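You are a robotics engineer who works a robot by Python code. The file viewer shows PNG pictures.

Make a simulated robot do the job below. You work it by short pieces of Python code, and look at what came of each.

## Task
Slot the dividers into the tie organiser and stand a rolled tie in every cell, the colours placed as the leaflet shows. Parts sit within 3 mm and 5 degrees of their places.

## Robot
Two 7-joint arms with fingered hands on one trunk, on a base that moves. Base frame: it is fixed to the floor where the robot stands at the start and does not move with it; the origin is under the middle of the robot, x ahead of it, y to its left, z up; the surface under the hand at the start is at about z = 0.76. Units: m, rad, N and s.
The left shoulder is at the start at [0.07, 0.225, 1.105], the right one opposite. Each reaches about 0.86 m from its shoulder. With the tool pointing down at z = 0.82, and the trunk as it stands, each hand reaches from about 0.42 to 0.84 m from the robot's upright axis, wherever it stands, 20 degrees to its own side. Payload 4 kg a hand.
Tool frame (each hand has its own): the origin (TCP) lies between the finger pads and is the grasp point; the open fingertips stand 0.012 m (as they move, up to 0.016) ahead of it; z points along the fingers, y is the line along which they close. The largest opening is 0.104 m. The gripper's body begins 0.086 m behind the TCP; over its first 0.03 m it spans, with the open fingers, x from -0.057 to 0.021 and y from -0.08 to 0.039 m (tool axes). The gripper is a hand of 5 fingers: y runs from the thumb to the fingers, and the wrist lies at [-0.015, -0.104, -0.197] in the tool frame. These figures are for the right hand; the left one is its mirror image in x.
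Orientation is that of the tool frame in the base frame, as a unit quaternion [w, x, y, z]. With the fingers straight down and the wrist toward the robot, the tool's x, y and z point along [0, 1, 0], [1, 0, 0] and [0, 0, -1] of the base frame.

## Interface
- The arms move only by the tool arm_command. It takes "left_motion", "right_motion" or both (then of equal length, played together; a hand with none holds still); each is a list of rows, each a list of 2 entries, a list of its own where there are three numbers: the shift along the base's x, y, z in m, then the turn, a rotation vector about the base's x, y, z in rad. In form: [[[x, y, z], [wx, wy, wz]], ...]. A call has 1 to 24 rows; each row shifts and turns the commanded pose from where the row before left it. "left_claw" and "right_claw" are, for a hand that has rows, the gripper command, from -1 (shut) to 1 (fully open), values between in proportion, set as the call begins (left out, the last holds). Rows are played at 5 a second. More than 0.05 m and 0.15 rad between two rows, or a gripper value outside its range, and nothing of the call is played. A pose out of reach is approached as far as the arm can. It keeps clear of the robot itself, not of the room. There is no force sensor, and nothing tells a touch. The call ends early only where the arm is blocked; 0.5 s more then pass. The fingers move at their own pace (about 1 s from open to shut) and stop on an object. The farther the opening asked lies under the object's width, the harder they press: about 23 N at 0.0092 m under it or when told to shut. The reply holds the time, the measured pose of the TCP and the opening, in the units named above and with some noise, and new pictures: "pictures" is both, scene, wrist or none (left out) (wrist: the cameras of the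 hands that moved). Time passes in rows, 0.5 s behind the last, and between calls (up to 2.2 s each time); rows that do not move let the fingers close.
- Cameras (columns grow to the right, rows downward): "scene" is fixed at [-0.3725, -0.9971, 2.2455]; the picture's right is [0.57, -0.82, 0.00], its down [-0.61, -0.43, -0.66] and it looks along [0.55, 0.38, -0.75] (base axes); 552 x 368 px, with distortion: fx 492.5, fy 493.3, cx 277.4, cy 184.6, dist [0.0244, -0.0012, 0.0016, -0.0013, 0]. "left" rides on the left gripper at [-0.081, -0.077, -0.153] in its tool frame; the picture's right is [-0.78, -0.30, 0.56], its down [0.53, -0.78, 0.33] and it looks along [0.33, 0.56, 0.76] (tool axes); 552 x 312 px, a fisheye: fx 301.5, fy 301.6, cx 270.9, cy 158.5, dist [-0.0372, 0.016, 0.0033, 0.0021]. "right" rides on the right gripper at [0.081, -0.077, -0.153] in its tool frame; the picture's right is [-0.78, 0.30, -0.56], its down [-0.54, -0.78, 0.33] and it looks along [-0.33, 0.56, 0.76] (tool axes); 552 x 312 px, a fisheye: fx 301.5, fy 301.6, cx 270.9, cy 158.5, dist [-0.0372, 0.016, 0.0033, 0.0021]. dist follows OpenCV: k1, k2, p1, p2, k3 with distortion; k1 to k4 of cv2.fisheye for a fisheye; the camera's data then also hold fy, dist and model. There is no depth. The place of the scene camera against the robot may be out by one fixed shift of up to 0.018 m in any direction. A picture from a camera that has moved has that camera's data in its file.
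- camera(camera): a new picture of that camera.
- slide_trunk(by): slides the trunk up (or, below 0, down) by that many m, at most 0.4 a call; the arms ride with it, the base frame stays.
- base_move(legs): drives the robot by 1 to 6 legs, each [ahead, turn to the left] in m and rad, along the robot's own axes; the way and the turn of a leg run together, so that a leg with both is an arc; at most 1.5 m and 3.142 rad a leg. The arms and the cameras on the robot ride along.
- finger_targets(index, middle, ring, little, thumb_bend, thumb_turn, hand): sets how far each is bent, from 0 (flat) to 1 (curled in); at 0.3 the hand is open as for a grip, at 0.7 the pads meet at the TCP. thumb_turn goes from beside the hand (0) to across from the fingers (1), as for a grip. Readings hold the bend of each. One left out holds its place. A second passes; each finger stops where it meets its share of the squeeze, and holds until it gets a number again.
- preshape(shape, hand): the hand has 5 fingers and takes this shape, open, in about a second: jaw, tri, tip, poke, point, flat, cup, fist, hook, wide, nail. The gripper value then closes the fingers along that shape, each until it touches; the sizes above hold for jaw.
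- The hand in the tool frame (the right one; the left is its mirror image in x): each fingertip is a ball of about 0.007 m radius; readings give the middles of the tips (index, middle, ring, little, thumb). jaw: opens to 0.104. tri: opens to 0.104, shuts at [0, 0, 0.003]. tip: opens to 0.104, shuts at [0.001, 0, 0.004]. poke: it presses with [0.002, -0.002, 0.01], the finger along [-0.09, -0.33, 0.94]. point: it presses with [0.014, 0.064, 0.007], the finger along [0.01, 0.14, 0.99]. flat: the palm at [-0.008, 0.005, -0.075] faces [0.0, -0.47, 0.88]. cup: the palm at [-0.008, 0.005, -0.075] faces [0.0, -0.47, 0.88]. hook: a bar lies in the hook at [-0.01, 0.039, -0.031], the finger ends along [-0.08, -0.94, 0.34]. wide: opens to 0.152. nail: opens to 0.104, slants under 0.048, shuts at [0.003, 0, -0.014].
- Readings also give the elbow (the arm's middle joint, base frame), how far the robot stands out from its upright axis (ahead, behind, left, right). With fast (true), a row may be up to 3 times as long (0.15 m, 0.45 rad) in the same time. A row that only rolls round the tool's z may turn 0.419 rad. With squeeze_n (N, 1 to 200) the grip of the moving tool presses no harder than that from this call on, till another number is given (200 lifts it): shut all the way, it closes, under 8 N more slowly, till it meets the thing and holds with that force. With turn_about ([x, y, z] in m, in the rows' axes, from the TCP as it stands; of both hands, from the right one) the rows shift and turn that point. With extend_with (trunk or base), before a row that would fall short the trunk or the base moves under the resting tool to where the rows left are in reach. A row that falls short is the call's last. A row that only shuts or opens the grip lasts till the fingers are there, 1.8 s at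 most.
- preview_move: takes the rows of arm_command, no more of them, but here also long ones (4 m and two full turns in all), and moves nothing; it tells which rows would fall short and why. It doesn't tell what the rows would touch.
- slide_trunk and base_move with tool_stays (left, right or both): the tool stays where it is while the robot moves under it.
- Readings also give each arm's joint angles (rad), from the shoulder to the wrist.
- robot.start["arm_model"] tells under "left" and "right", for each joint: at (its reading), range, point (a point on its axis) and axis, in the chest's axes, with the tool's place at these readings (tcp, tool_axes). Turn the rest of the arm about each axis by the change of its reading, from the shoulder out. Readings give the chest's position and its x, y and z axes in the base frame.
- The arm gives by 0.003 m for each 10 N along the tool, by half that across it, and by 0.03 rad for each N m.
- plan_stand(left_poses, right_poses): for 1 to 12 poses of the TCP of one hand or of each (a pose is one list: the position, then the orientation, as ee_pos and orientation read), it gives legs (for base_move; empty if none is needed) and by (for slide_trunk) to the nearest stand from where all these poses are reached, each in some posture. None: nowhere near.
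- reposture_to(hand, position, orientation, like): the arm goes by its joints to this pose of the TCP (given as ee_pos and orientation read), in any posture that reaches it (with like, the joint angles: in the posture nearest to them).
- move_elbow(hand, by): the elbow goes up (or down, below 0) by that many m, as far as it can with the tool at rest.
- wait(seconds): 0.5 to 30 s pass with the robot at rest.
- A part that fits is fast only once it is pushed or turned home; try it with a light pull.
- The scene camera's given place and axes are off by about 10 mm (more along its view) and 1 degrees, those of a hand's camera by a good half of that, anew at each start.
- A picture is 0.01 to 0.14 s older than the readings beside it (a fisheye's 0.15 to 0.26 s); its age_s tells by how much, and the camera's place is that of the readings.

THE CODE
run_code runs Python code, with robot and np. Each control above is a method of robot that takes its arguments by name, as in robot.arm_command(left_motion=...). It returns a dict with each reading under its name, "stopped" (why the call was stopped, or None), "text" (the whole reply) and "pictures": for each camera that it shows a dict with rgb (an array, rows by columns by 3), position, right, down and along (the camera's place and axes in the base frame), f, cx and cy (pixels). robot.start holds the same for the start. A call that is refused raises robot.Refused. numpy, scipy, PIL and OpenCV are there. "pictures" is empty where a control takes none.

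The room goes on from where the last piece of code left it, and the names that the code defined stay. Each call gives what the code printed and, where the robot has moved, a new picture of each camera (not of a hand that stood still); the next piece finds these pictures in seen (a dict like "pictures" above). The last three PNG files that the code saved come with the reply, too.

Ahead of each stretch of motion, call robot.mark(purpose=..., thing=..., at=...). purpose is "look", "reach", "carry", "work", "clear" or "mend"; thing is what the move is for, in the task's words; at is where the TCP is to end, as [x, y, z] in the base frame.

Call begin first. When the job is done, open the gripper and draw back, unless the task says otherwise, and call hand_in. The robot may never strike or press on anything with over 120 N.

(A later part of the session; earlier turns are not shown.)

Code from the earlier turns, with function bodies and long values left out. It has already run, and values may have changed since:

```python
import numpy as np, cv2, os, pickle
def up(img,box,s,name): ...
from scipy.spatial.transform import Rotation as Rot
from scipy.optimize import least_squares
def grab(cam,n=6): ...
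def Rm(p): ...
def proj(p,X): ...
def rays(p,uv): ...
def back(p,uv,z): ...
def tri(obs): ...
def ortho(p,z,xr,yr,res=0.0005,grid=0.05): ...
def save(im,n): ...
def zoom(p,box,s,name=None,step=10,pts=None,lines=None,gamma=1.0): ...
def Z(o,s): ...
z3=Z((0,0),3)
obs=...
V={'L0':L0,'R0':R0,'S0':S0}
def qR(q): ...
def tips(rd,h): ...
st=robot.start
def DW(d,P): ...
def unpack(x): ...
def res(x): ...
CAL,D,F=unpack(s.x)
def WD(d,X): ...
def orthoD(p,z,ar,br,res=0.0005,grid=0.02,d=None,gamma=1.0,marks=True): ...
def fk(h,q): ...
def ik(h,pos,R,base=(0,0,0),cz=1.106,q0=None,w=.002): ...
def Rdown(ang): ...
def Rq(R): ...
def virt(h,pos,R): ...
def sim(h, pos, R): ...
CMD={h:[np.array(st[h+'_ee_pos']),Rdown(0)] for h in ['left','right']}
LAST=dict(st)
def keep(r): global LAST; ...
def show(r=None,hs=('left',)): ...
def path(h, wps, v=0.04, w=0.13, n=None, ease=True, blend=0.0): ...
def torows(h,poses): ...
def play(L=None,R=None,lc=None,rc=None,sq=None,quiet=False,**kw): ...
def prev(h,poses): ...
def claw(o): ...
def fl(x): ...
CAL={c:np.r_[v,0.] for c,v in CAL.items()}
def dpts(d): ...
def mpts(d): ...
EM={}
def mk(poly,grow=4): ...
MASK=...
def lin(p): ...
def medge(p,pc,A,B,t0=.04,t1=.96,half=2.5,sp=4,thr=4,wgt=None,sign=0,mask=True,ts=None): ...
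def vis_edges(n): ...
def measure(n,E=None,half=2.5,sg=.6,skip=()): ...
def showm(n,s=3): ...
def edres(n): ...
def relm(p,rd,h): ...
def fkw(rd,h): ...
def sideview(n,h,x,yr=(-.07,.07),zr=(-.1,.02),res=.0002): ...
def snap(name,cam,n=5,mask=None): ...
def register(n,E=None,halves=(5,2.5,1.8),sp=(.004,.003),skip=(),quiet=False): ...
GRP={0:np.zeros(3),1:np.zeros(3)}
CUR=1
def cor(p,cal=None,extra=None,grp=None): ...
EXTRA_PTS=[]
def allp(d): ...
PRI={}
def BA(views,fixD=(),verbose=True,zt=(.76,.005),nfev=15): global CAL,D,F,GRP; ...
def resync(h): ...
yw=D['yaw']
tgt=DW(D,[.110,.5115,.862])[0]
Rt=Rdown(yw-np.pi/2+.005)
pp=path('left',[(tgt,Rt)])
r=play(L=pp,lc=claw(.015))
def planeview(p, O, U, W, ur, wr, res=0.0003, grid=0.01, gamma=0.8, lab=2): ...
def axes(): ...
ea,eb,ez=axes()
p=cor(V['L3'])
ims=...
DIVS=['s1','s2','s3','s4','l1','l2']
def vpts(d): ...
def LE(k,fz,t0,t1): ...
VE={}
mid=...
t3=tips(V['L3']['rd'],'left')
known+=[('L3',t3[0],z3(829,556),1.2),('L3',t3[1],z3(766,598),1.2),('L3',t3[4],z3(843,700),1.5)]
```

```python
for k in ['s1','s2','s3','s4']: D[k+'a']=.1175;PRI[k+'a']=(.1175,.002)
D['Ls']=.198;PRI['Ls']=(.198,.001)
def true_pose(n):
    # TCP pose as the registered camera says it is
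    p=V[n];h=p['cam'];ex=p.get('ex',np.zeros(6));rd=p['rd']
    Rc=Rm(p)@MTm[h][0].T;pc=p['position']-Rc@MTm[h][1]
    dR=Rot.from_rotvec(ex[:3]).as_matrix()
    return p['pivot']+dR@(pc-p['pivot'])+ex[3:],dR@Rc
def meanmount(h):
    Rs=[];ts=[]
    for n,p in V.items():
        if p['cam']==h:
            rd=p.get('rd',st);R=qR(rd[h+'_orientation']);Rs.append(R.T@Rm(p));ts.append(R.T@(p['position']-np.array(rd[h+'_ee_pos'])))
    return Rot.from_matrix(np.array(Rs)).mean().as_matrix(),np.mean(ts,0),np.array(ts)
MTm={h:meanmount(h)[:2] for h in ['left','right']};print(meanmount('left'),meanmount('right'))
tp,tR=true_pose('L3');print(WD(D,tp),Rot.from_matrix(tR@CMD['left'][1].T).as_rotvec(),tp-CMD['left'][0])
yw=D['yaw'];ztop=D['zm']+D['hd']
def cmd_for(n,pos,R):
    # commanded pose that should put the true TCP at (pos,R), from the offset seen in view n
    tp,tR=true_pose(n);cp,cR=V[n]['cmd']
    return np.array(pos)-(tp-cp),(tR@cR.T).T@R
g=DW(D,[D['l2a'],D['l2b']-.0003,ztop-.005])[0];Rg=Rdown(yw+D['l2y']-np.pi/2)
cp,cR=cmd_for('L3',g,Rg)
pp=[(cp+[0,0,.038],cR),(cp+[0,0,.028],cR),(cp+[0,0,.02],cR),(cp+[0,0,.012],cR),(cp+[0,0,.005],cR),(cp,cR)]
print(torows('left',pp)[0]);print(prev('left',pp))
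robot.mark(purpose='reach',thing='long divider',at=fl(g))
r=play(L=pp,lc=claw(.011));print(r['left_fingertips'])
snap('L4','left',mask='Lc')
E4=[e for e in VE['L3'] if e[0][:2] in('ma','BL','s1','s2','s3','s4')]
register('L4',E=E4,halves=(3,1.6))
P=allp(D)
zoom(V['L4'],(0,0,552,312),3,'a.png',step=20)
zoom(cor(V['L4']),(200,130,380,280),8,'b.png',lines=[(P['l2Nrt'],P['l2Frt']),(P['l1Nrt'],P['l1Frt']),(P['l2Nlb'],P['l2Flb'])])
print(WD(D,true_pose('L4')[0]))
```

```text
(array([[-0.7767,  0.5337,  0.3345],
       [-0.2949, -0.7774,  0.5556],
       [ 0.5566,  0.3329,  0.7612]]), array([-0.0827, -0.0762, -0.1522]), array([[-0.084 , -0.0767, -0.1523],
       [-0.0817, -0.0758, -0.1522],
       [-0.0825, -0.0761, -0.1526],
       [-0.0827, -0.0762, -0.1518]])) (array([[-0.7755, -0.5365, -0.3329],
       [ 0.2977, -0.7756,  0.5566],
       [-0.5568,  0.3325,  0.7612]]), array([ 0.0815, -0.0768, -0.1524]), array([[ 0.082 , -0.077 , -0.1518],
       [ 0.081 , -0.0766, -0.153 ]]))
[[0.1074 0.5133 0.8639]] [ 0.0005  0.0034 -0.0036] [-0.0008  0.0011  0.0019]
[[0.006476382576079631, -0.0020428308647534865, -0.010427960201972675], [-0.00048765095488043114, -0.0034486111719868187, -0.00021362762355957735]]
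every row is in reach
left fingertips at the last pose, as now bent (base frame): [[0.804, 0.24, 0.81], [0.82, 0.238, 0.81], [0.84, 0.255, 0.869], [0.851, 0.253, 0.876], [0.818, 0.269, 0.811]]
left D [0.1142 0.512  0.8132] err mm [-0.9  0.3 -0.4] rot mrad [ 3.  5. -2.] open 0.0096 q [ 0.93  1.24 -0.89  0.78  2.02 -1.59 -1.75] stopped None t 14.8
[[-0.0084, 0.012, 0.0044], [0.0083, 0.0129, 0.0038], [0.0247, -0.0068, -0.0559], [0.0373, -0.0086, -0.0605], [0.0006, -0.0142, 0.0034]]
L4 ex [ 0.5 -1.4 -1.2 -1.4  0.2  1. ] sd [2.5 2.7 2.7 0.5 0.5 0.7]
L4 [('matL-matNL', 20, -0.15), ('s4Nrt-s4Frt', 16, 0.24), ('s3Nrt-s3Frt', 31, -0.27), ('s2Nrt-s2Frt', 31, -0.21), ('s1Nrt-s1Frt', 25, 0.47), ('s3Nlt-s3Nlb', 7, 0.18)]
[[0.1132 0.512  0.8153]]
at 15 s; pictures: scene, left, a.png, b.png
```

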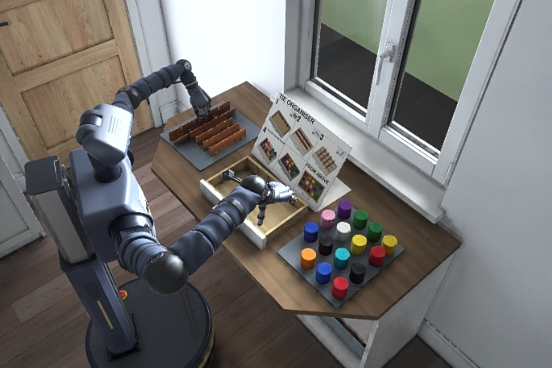

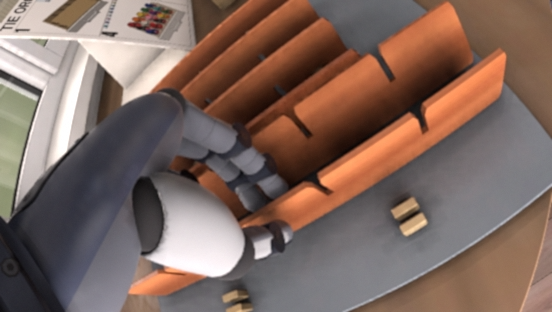

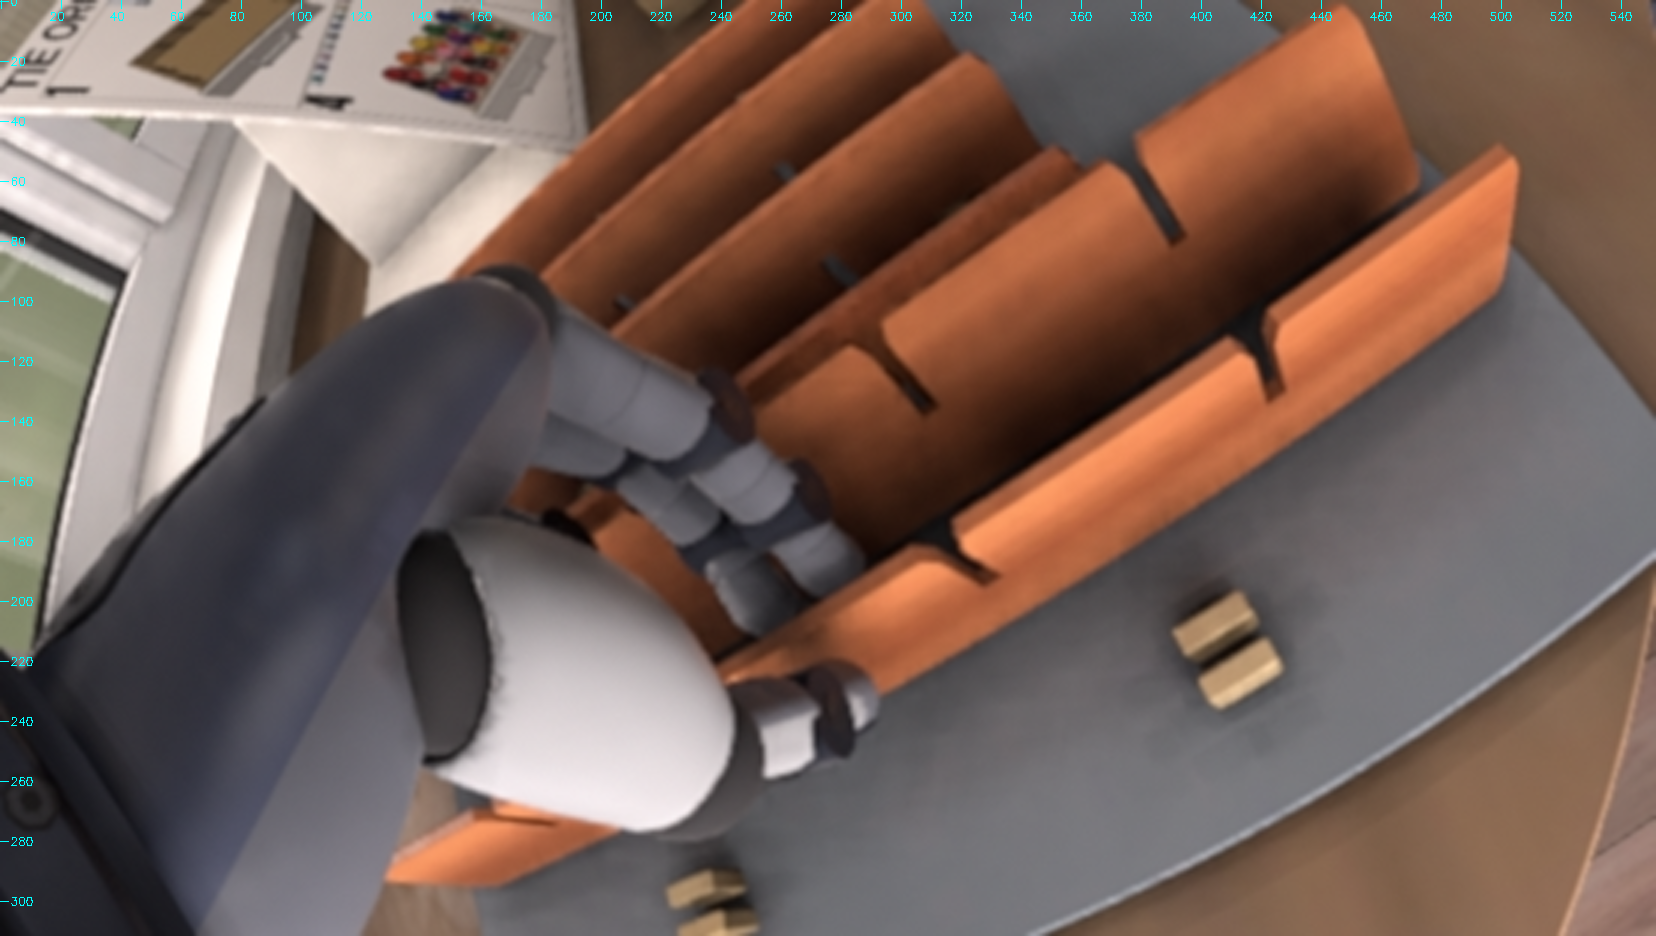

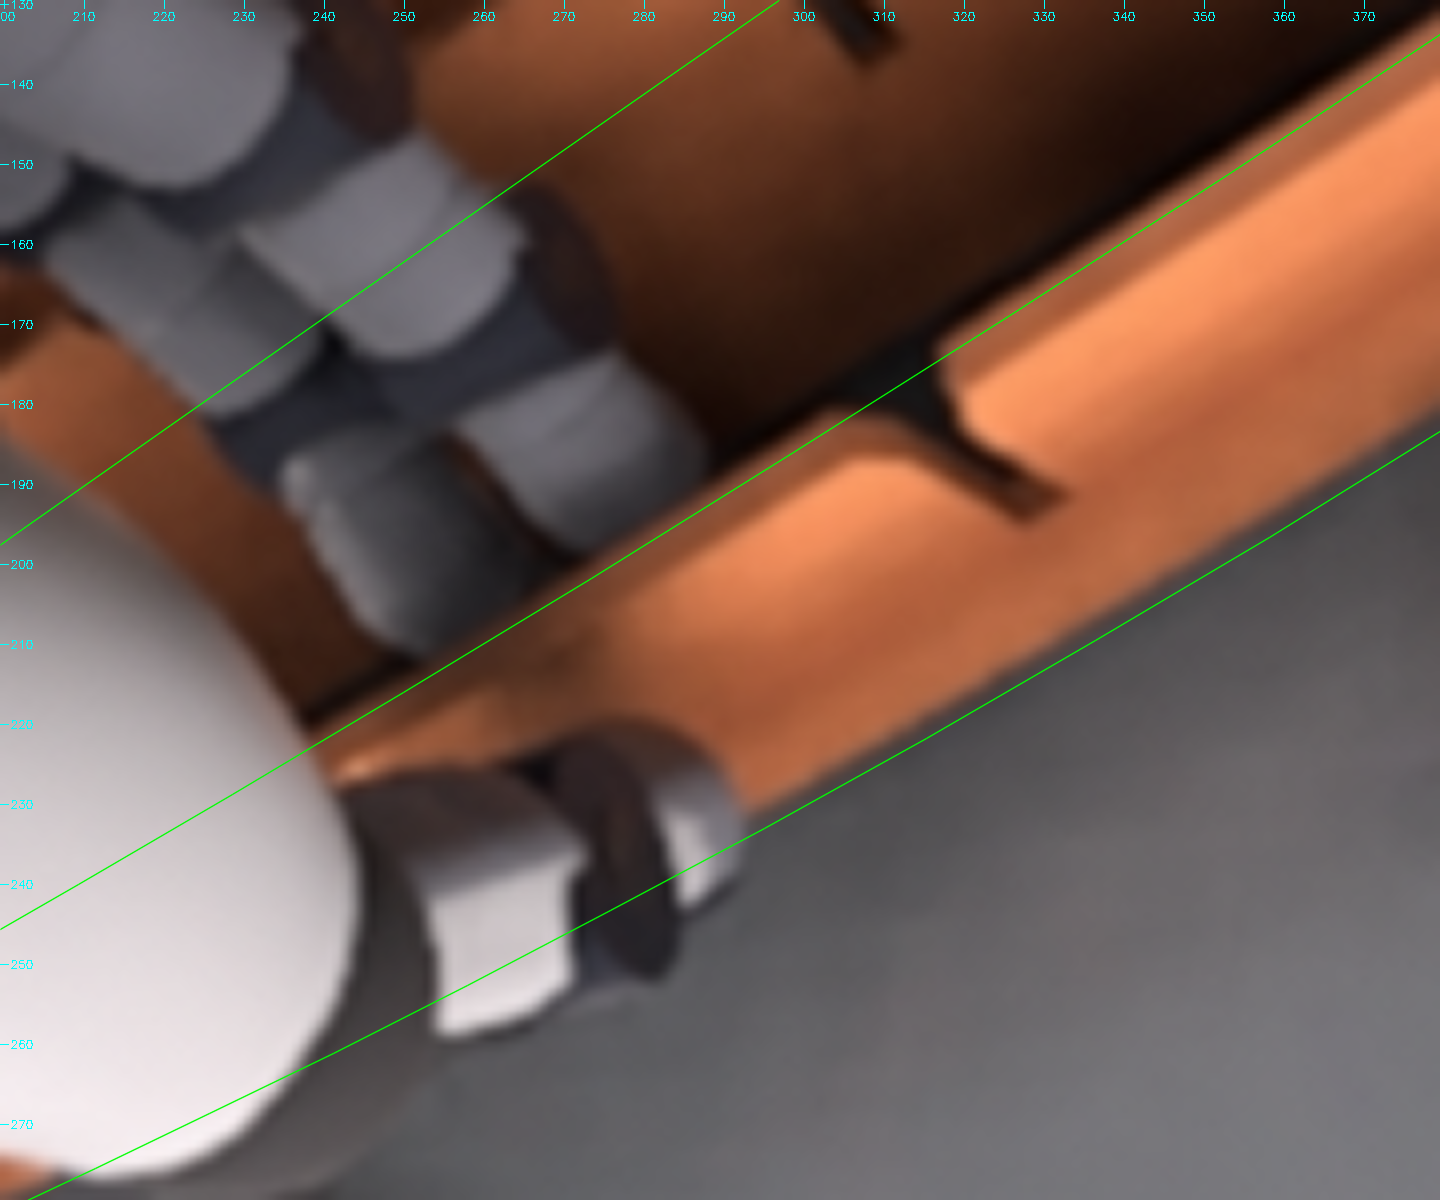

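```python
E4=[('matL','matNL',.1,.96),('matFL','matNL'),LE('s3','rt',.02,.7),LE('s2','rt',.02,.9),LE('s1','rt',.02,.9),('s3Nlt','s3Nlb',.1,.6),
 LE('l2','rt',.01,.17),LE('l2','rt',.22,.37),LE('l2','rt',.42,.5),LE('l2','lb',.02,.48),LE('l2','lb',.88,.98),('l2Nlt','l2Nlb',.1,.85),('l2Flt','l2Flb',.1,.85)]
V['L4']['ex']=np.zeros(6);register('L4',E=E4,halves=(5,3,1.6))
print(WD(D,true_pose('L4')[0]))
save(showm('L4'),'a.png')
snap('S2','scene',10);zoom(V['S2'],(155,70,265,175),11,'b.png',gamma=.8)
save(orthoD(cor(V['L4']),.817,(-.08,.16),(.38,.56),res=.0002,grid=.01,gamma=.7),'c.png')
```

```text
L4 ex [ 2.6 -2.6 -2.6 -0.5  2.   2.6] sd [1.  2.  1.  0.2 0.1 0.2]
L4 [('matL-matNL', 21, 0.08), ('matFL-matNL', 45, -0.11), ('s3Nrt-s3Frt', 33, 0.02), ('s2Nrt-s2Frt', 29, -0.17), ('s1Nrt-s1Frt', 26, 0.37), ('s3Nlt-s3Nlb', 6, 0.01), ('l2Nrt-l2Frt', 21, 0.29), ('l2Nrt-l2Frt', 23, 0.05), ('l2Nrt-l2Frt', 4, 0.08), ('l2Nlb-l2Flb', 54, -0.51), ('l2Nlb-l2Flb', 4, -0.19), ('l2Nlt-l2Nlb', 8, -0.19), ('l2Flt-l2Flb', 5, -0.3)]
[[0.1137 0.5139 0.8169]]
at 15 s; pictures: a.png, b.png, c.png
```

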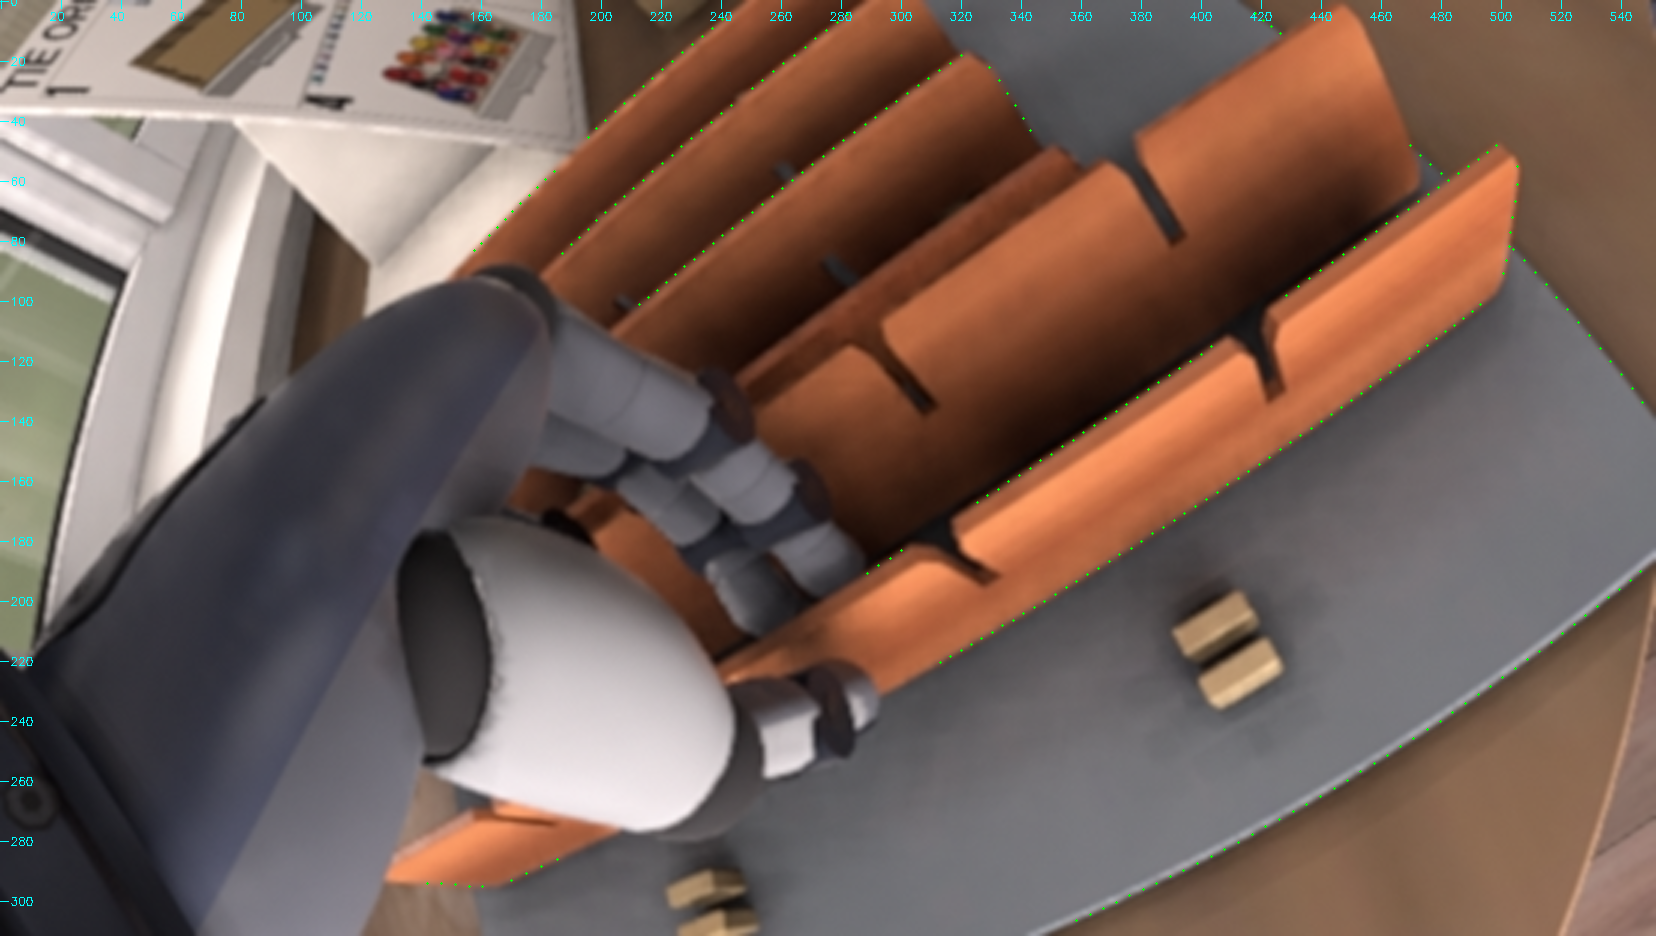

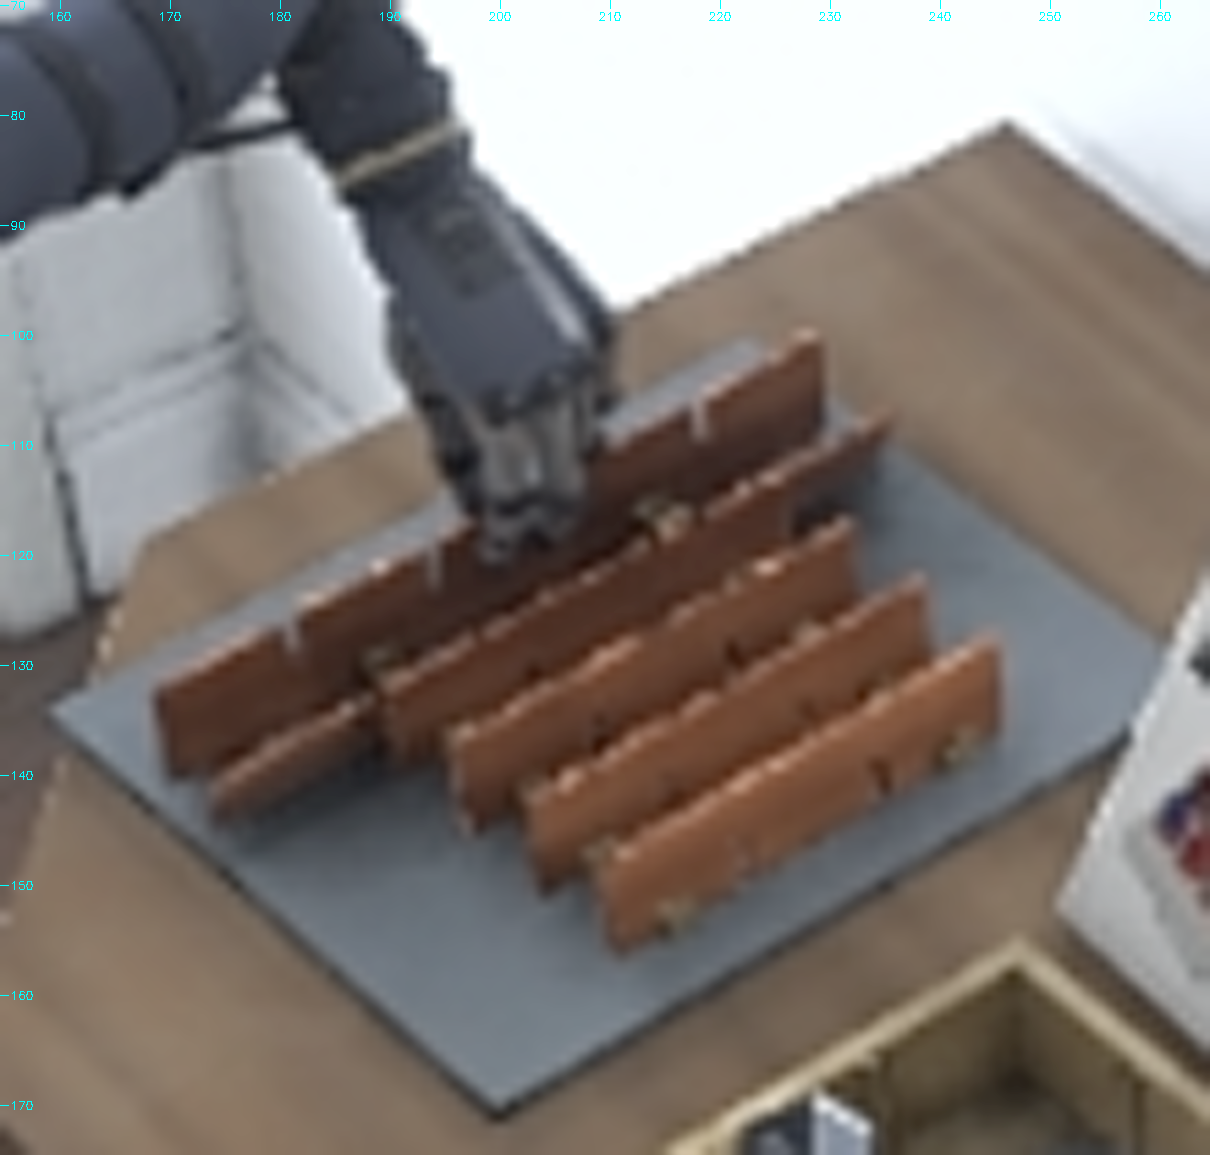

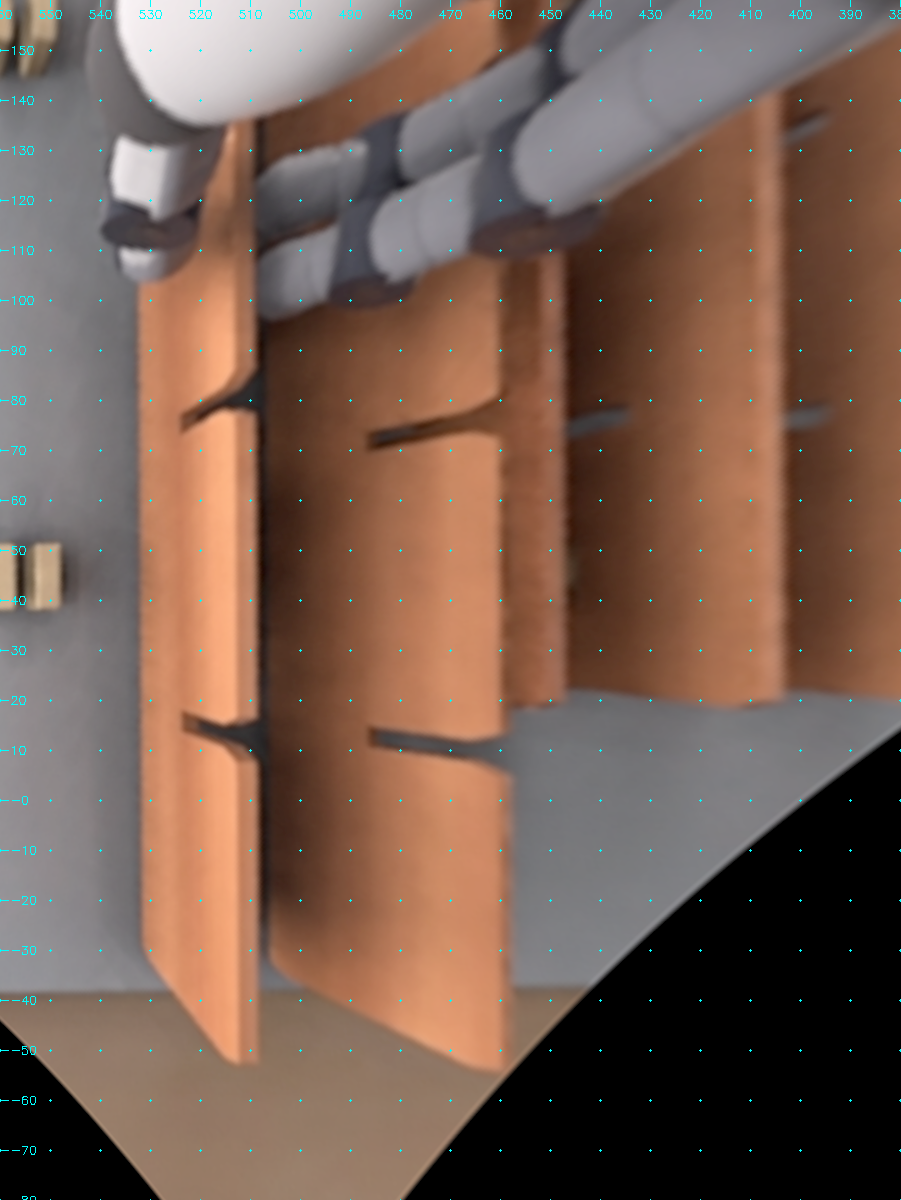

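```python
cp,cR=CMD['left']
robot.mark(purpose='reach',thing='long divider',at=fl(cp))
r=play(L=[(cp,cR)],lc=-1);print(r['left_fingertips'],r['left_bend'])
snap('L5','left',mask='Lc')
robot.mark(purpose='carry',thing='long divider',at=fl(cp+[0,0,.085]))
r=play(L=[(cp+[0,0,z],cR) for z in (.006,.018,.04,.068,.085)]);print(r['left_fingertips'],r['left_bend'])
snap('L6','left',mask='Lc')
zoom(V['L5'],(0,0,552,312),3,'a.png',step=20);zoom(V['L6'],(0,0,552,312),3,'b.png',step=20)
```

```text
left D [0.1141 0.512  0.8134] err mm [-1.   0.3 -0.2] rot mrad [ 3.  5. -2.] open 0.0 q [ 0.93  1.24 -0.89  0.78  2.02 -1.59 -1.75] stopped None t 15.7
[[-0.0087, 0.0069, 0.0035], [0.0087, 0.007, 0.0036], [0.0247, -0.0068, -0.0559], [0.0369, -0.0079, -0.0626], [0.0002, -0.0081, 0.0037]] [0.7, 0.7, 0.96, 0.97, 0.7, 1.0]
left D [0.1142 0.5143 0.897 ] err mm [-0.4  2.6 -1.6] rot mrad [ 3.  5. -2.] open 0.0 q [ 1.09  1.28 -0.84  0.83  1.93 -1.75 -1.62] stopped None t 17.2
[[-0.009, 0.0046, 0.0037], [0.0058, 0.0079, 0.0045], [0.0254, -0.0055, -0.0642], [0.0373, -0.0058, -0.0707], [0.0021, -0.0059, 0.0026]] [0.7, 0.69, 1.0, 1.0, 0.7, 1.0]
at 17 s; pictures: scene, left, a.png, b.png
```

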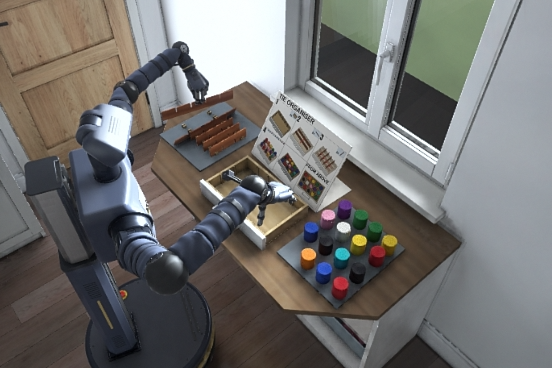

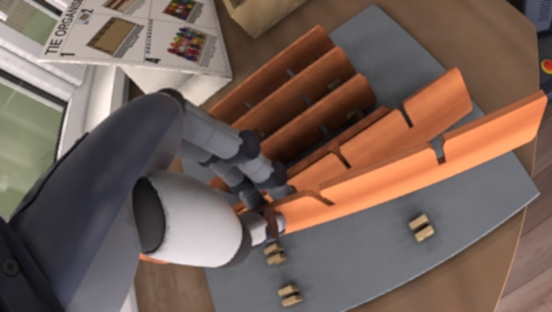

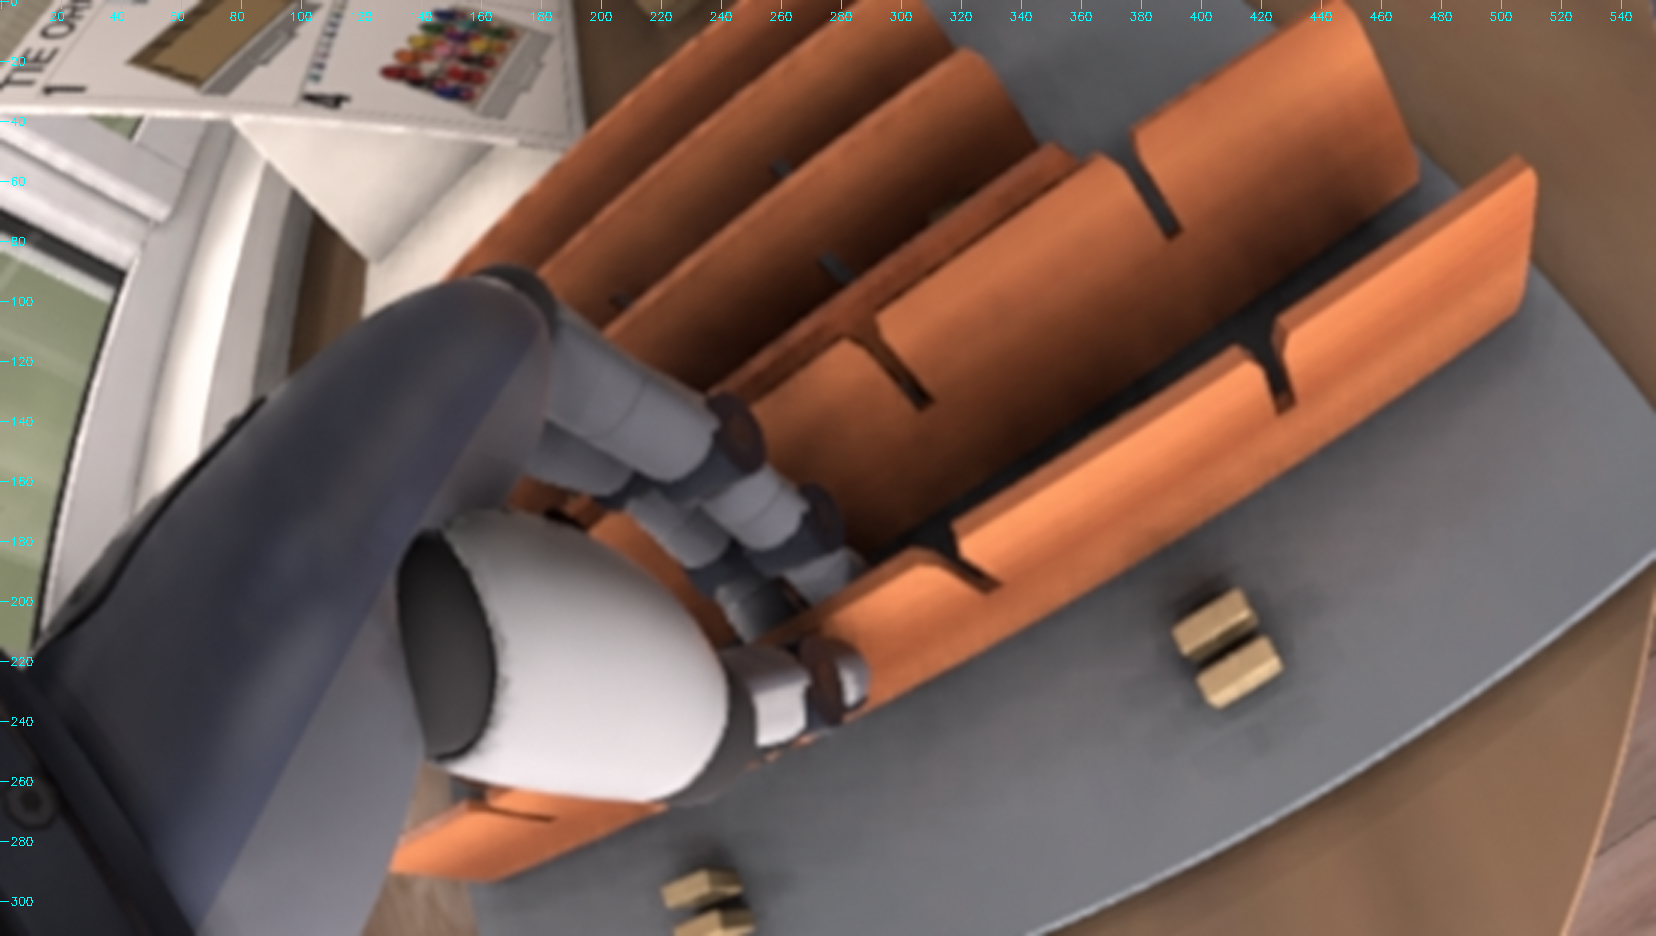

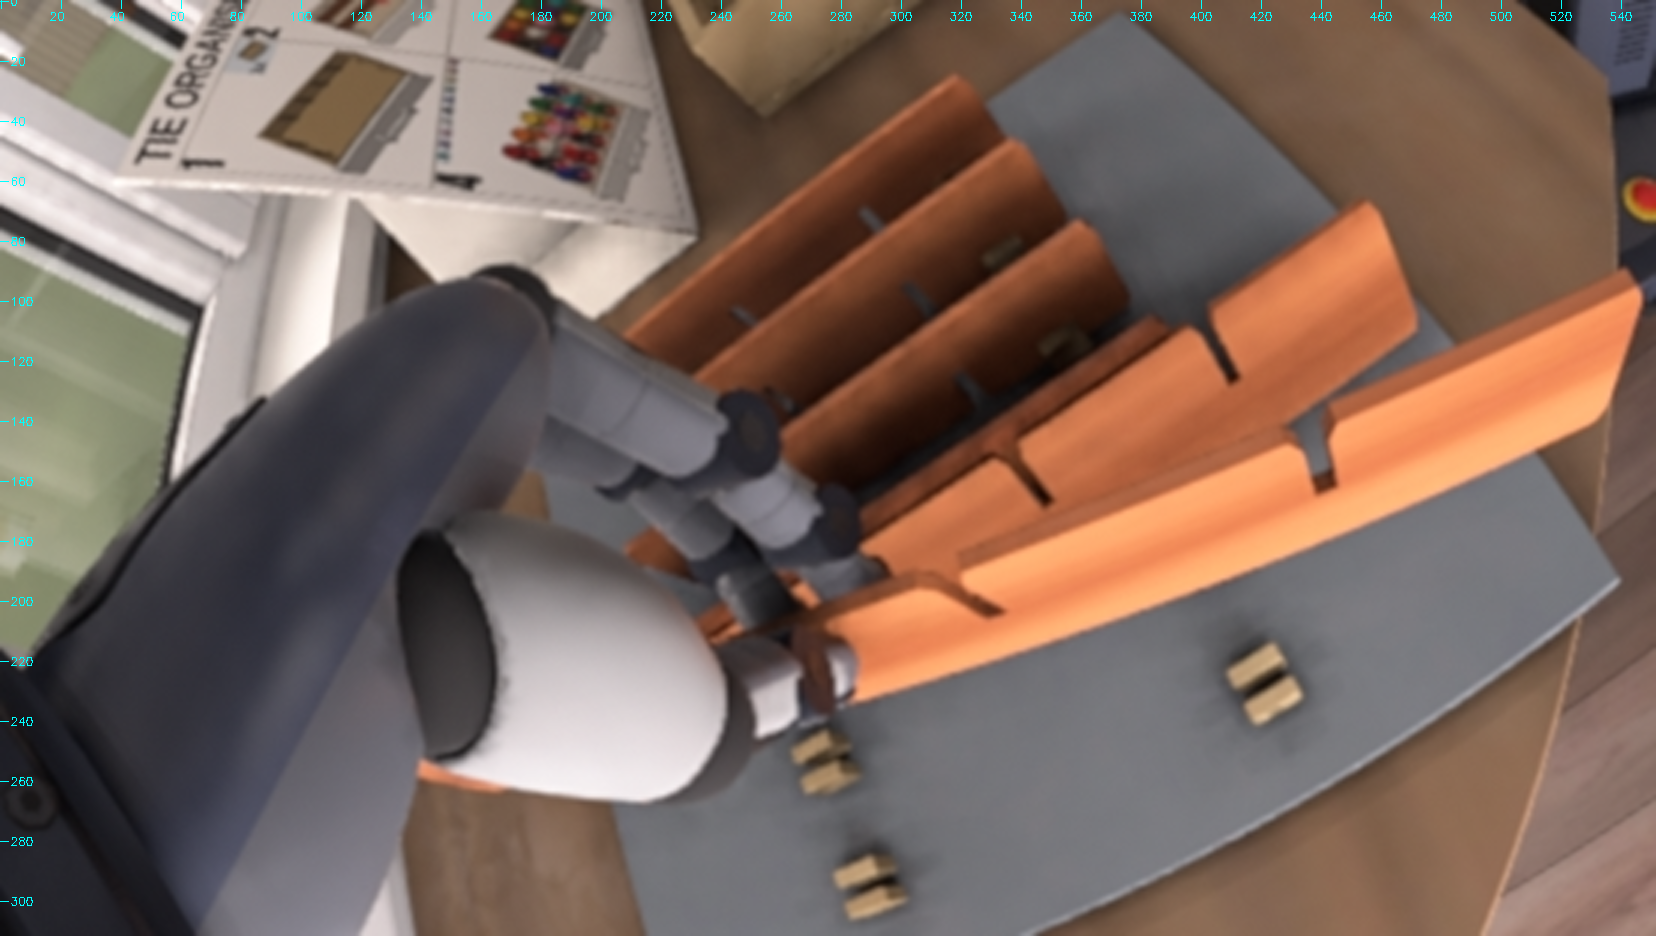

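```python
HD=.052;TH=.004;LL=.334;LS=.198;SW=.005
def dedges(kind):
    # edges of a divider in its own frame: u along, w across (+ to the fingers), z DOWN from its top; the holding hand's camera sees the w<0 face
    t=TH/2;E={}
    if kind=='l':
        L=LL/2;seg=[(-L+.003,-.108),(-.096,-.04),(-.028,.028),(.04,.096),(.108,L-.003)]
        for i,(a,b) in enumerate(seg): E['tf%d'%i]=((a,t,0),(b,t,0));E['tn%d'%i]=((a,-t,0),(b,-t,0))
        E['bn']=((-L+.006,-t,HD),(L-.006,-t,HD));E['bf']=((-L+.006,t,HD),(L-.006,t,HD))
        for i,s in enumerate([-.102,-.034,.034,.102]):
            E['sa%d'%i]=((s-SW/2,-t,.007),(s-SW/2,-t,.024));E['sb%d'%i]=((s+SW/2,-t,.007),(s+SW/2,-t,.024))
    else:
        L=LS/2;E['tf']=((-L+.003,t,0),(L-.003,t,0));E['tn']=((-L+.003,-t,0),(L-.003,-t,0))
        for i,(a,b) in enumerate([(-L+.006,-.041),(-.027,.027),(.041,L-.006)]): E['bn%d'%i]=((a,-t,HD),(b,-t,HD));E['bf%d'%i]=((a,t,HD),(b,t,HD))
        for i,s in enumerate([-.034,.034]):
            E['sa%d'%i]=((s-SW/2,-t,.028),(s-SW/2,-t,.045));E['sb%d'%i]=((s+SW/2,-t,.028),(s+SW/2,-t,.045))
    for nm,u in (('N',-L),('F',L)):
        E['e'+nm+'n']=((u,-t,.004),(u,-t,HD-.007));E['e'+nm+'f']=((u,t,.004),(u,t,HD-.007))
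    return {k:(np.array(a),np.array(b)) for k,(a,b) in E.items()}
def pose6(x,base):
    # base: (pos,R) of a frame; x: rotation vector and shift in that frame
    return base[0]+base[1]@x[3:],base[1]@Rot.from_rotvec(x[:3]).as_matrix()
def fitdiv(kind,base,x0,views,halves=(4,2.5,1.5),pts=(),prior=None,quiet=False):
    # views: {name:[edge key or (key,t0,t1)]}
    E=dedges(kind);x=np.array(x0,float);PC={n:cor(V[n]) for n in set(views)|{q[0] for q in pts}}
    for half in halves:
        o,R=pose6(x,base);M=[]
        if half>0:
          for n,ks in views.items():
            for k in ks:
                k,t0,t1=(k,0,1) if isinstance(k,str) else k
                a,b=E[k];m=medge(V[n],PC[n],o+R@a,o+R@b,t0,t1,half=half,sp=3,thr=4)
                if m is not None: M.append((n,k,a+m[0][:,None]*(b-a),m[1],m[2],.4*max(1,np.sqrt(len(m[0])/8))))
        def f(x,parts=False):
            o,R=pose6(x,base);r=[((proj(PC[n],o+X@R.T)-uv)*nr).sum(1) for n,k,X,uv,nr,sg in M]
            if parts: return r
            r=np.concatenate([e/m[5] for e,m in zip(r,M)]+[(proj(PC[n],o+R@np.array(X))[0]-uv)/.8 for n,X,uv in pts]+[np.zeros(0)]);r=r/np.sqrt(np.sqrt(1+(r/.8)**2))
            return np.r_[r,prior(x) if prior else (x-x0)/[.2,.2,.2,.01,.003,.005]]
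        s=least_squares(f,x,x_scale=[.01]*3+[.001]*3);x=s.x
    if not quiet:
        print('fit deg',np.degrees(x[:3]).round(2),'mm',(x[3:]*1000).round(1),'sd',(np.sqrt(np.diag(np.linalg.inv(s.jac.T@s.jac)))*[57.3,57.3,57.3,1000,1000,1000]).round(2))
        print([(m[0],m[1],len(e),round(float(np.median(e)),2)) for m,e in zip(M,f(x,True))])
    return x,M
def drawdiv(n,kind,pose,box,s,keys=None,M=(),gamma=1.):
    E=dedges(kind);o,R=pose
    c=zoom(cor(V[n]),box,s,step=20,lines=[(o+R@a,o+R@b) for k,(a,b) in E.items() if keys is None or k in keys],gamma=gamma)
    for m in M:
        if m[0]==n:
            for q in m[3]: cv2.circle(c,tuple(np.round((q-box[:2]+.5)*s-.5).astype(int).tolist()),1,(0,0,255),-1)
    return c
MASK['Lg']=mk([[(0,222),(90,130),(120,100),(160,88),(178,88),(200,108),(250,130),(262,155),(285,168),(296,190),(262,208),(285,215),(288,232),(255,247),(235,266),(200,267),(140,256),(128,312),(0,312)]],3)
V['L6']['mask']=MASK['Lg']
E6=[('matL','matNL',.02,.4),('matL','matNL',.86,.98),('matFL','matNL'),('matL','matFR',.02,.2),('matFR','matFL',.8,.98),('BLob','FLob',.02,.4),LE('s3','rt',.02,.6),LE('s2','rt',.02,.7),LE('s1','rt',.02,.9),('s3Nlt','s3Nlb',.1,.8)]
register('L6',E=E6)
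tp=true_pose('L6')
pts=[('L6',(-LL/2,-TH/2,0),z3(1643,292)),('L6',(-LL/2,TH/2,0),z3(1627,267)),('L6',(-LL/2,-TH/2,HD),z3(1603,420)),('L6',(-.102,-TH/2,.026),z3(1326,490)),('L6',(-.034,-TH/2,.026),z3(996,614))]
x,M=fitdiv('l',tp,[0,0,.2,0,0,-.004],{},halves=(0,),pts=pts)
KL=['tf0','tf1','tn0','tn1','tn2','bn','eNn','sa0','sb0','sa1']
x,M=fitdiv('l',tp,x,{'L6':KL});xin=x
save(drawdiv('L6','l',pose6(x,tp),(110,60,552,312),3.6,KL+['tf2','tf4','eFn','sb1'],M),'a.png')
r=keep(robot.wait(seconds=1.5));print(r['left_fingertips'])
snap('L7','left',mask='Lg');V['L7']['ex']=V['L6']['ex'].copy();register('L7',E=E6)
x,M=fitdiv('l',true_pose('L7'),x,{'L7':KL})
```

```text
L6 ex [ 1.4 -2.2 -2.3 -0.4  2.4 -1.2] sd [1.4 2.  1.3 0.4 0.3 0.3]
L6 [('matL-matNL', 18, -0.12), ('matL-matNL', 9, 0.03), ('matFL-matNL', 45, -0.02), ('matL-matFR', 11, -0.21), ('BLob-FLob', 12, -0.01), ('s3Nrt-s3Frt', 28, 0.02), ('s2Nrt-s2Frt', 30, -0.13), ('s1Nrt-s1Frt', 32, 0.21), ('s3Nlt-s3Nlb', 5, 0.2)]
fit deg [ 2.22 -1.37 12.87] mm [ 1.8  2.  -5.4] sd [0.84 1.58 0.69 0.99 1.28 2.58]
[]
fit deg [ 3.05 -1.47 12.8 ] mm [ 1.6  1.3 -7.1] sd [0.13 0.24 0.1  0.12 0.24 0.58]
[('L6', 'tf0', 34, 0.65), ('L6', 'tf1', 20, 0.07), ('L6', 'tn0', 35, -0.26), ('L6', 'tn1', 37, -0.15), ('L6', 'tn2', 7, 0.05), ('L6', 'bn', 67, -0.09), ('L6', 'eNn', 11, 0.07), ('L6', 'sa0', 4, -0.35), ('L6', 'sb0', 4, 0.61), ('L6', 'sa1', 5, -0.1)]
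[[-0.0094, 0.0064, 0.004], [0.0058, 0.0061, 0.0036], [0.0247, -0.0046, -0.0659], [0.0368, -0.0046, -0.0701], [-0.0026, -0.0072, 0.0027]]
L7 ex [ 2.  -0.8 -2.4 -0.4  2.7  0.8] sd [1.4 2.1 1.3 0.4 0.3 0.3]
L7 [('matL-matNL', 18, -0.13), ('matL-matNL', 9, 0.02), ('matFL-matNL', 45, -0.02), ('matL-matFR', 11, -0.19), ('BLob-FLob', 12, 0.02), ('s3Nrt-s3Frt', 29, 0.0), ('s2Nrt-s2Frt', 30, -0.1), ('s1Nrt-s1Frt', 32, 0.2), ('s3Nlt-s3Nlb', 5, 0.23)]
fit deg [ 1.05 -1.7  12.29] mm [ 1.4 -0.  -7.5] sd [0.42 1.18 0.45 2.53 0.92 2.64]
[('L7', 'tf0', 5, -0.13), ('L7', 'tf1', 9, 0.11), ('L7', 'tn0', 9, 0.04), ('L7', 'tn1', 12, -0.1), ('L7', 'tn2', 2, -0.65), ('L7', 'bn', 9, -0.07), ('L7', 'eNn', 5, -0.02)]
at 19 s; pictures: scene, a.png
```

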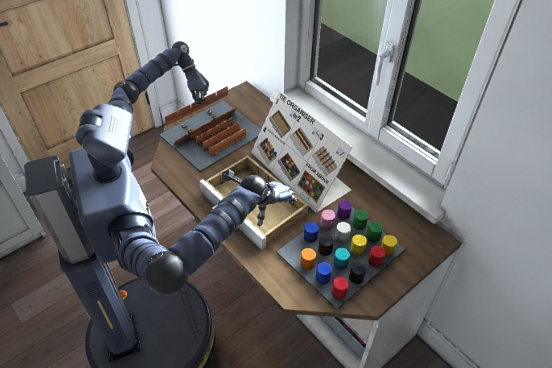

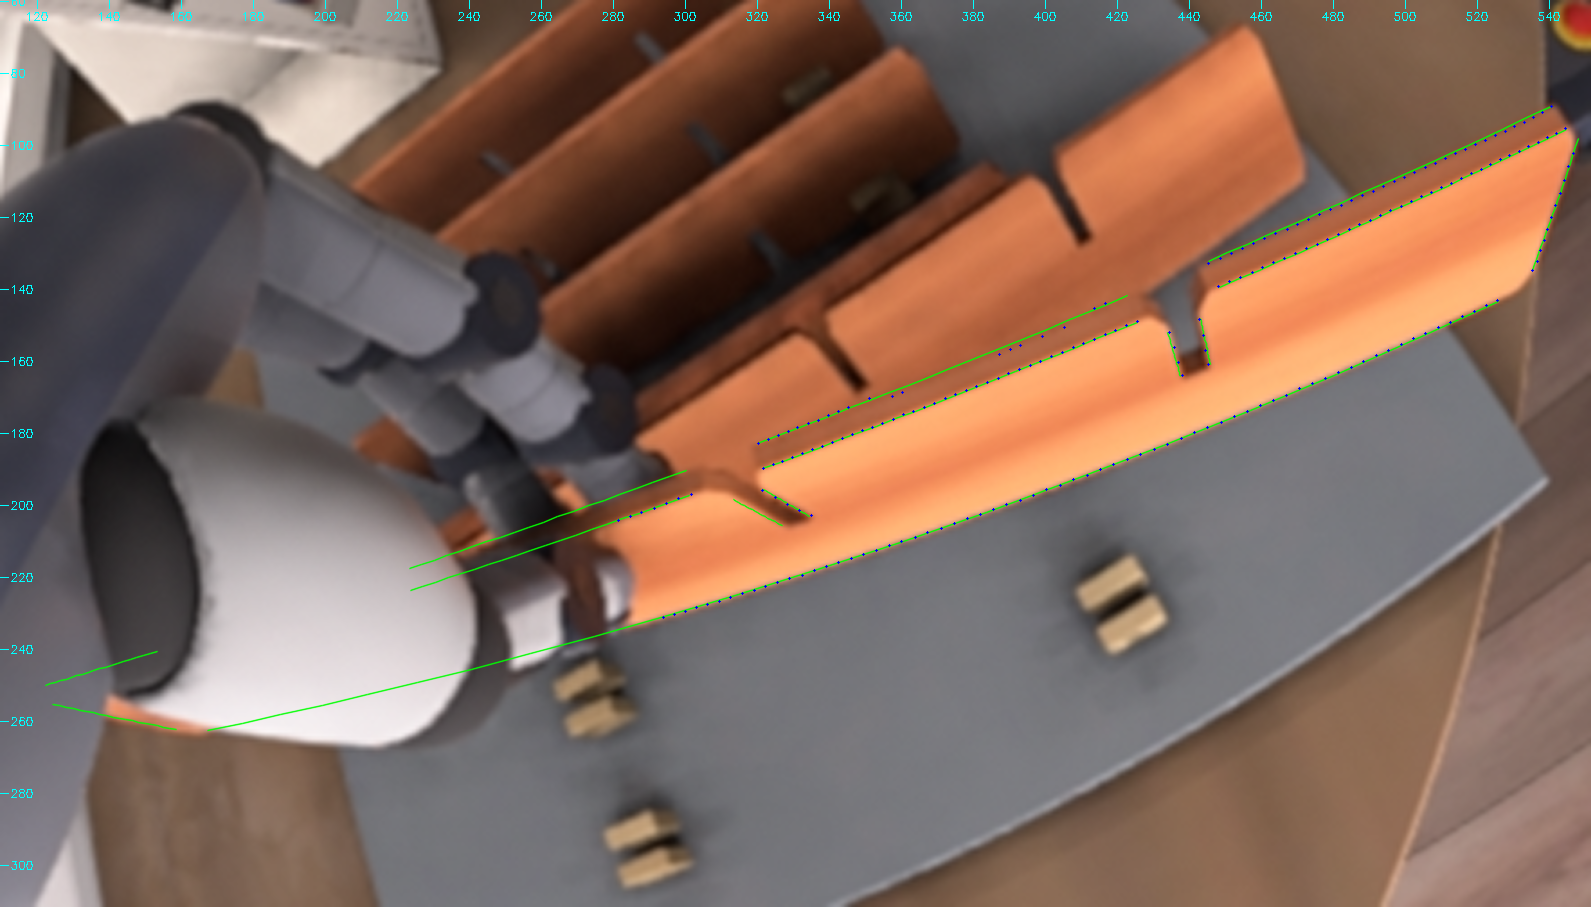

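```python
zoom(V['L7'],(0,0,552,312),3,'a.png',step=20)
print(LAST['text'])
```

```text
clock: 18.7
left_ee_pos: [0.814, 0.2558, 0.8968]
left_orientation: [-0.001, 0.994, -0.107, -0.001]
left_opening: 0.0
left_shape: tri
left_bend: [0.7, 0.7, 1.0, 1.0, 0.7, 1.0]
left_fingertips: [[-0.0094, 0.0064, 0.004], [0.0058, 0.0061, 0.0036], [0.0247, -0.0046, -0.0659], [0.0368, -0.0046, -0.0701], [-0.0026, -0.0072, 0.0027]]
left_joint angles: [1.094, 1.276, -0.84, 0.833, 1.934, -1.747, -1.621]
left_elbow: [0.5414, 0.3554, 1.0666]
right_ee_pos: [0.3701, -0.4533, 1.1065]
right_orientation: [-0.002, 0.706, 0.708, 0.0]
right_opening: 0.1036
right_shape: jaw
right_bend: [0.3, 0.3, 0.3, 0.3, 0.3, 0.97]
right_fingertips: [[0.0066, 0.0582, 0.0031], [-0.0112, 0.0586, 0.0037], [-0.0284, 0.0588, 0.0005], [-0.0436, 0.0569, -0.019], [-0.0002, -0.0586, 0.0027]]
right_joint angles: [-0.195, 2.258, 0.49, 1.976, 2.244, -0.852, 0.054]
right_elbow: [-0.0476, -0.4671, 1.314]
trunk travel left (down, up): [-0.6, 0.34]
robot x, y, heading: [0.1027, -0.0037, -0.578]
stands out: [0.551, 0.27, 0.766, 0.555]
chest position: [0.1046, 0.0002, 1.1047]
chest axes: [[0.8392, -0.5439, -0.0002], [0.5439, 0.8392, -0.0001], [0.0002, 0.0, 1.0]]
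at 19 s; pictures: a.png
```

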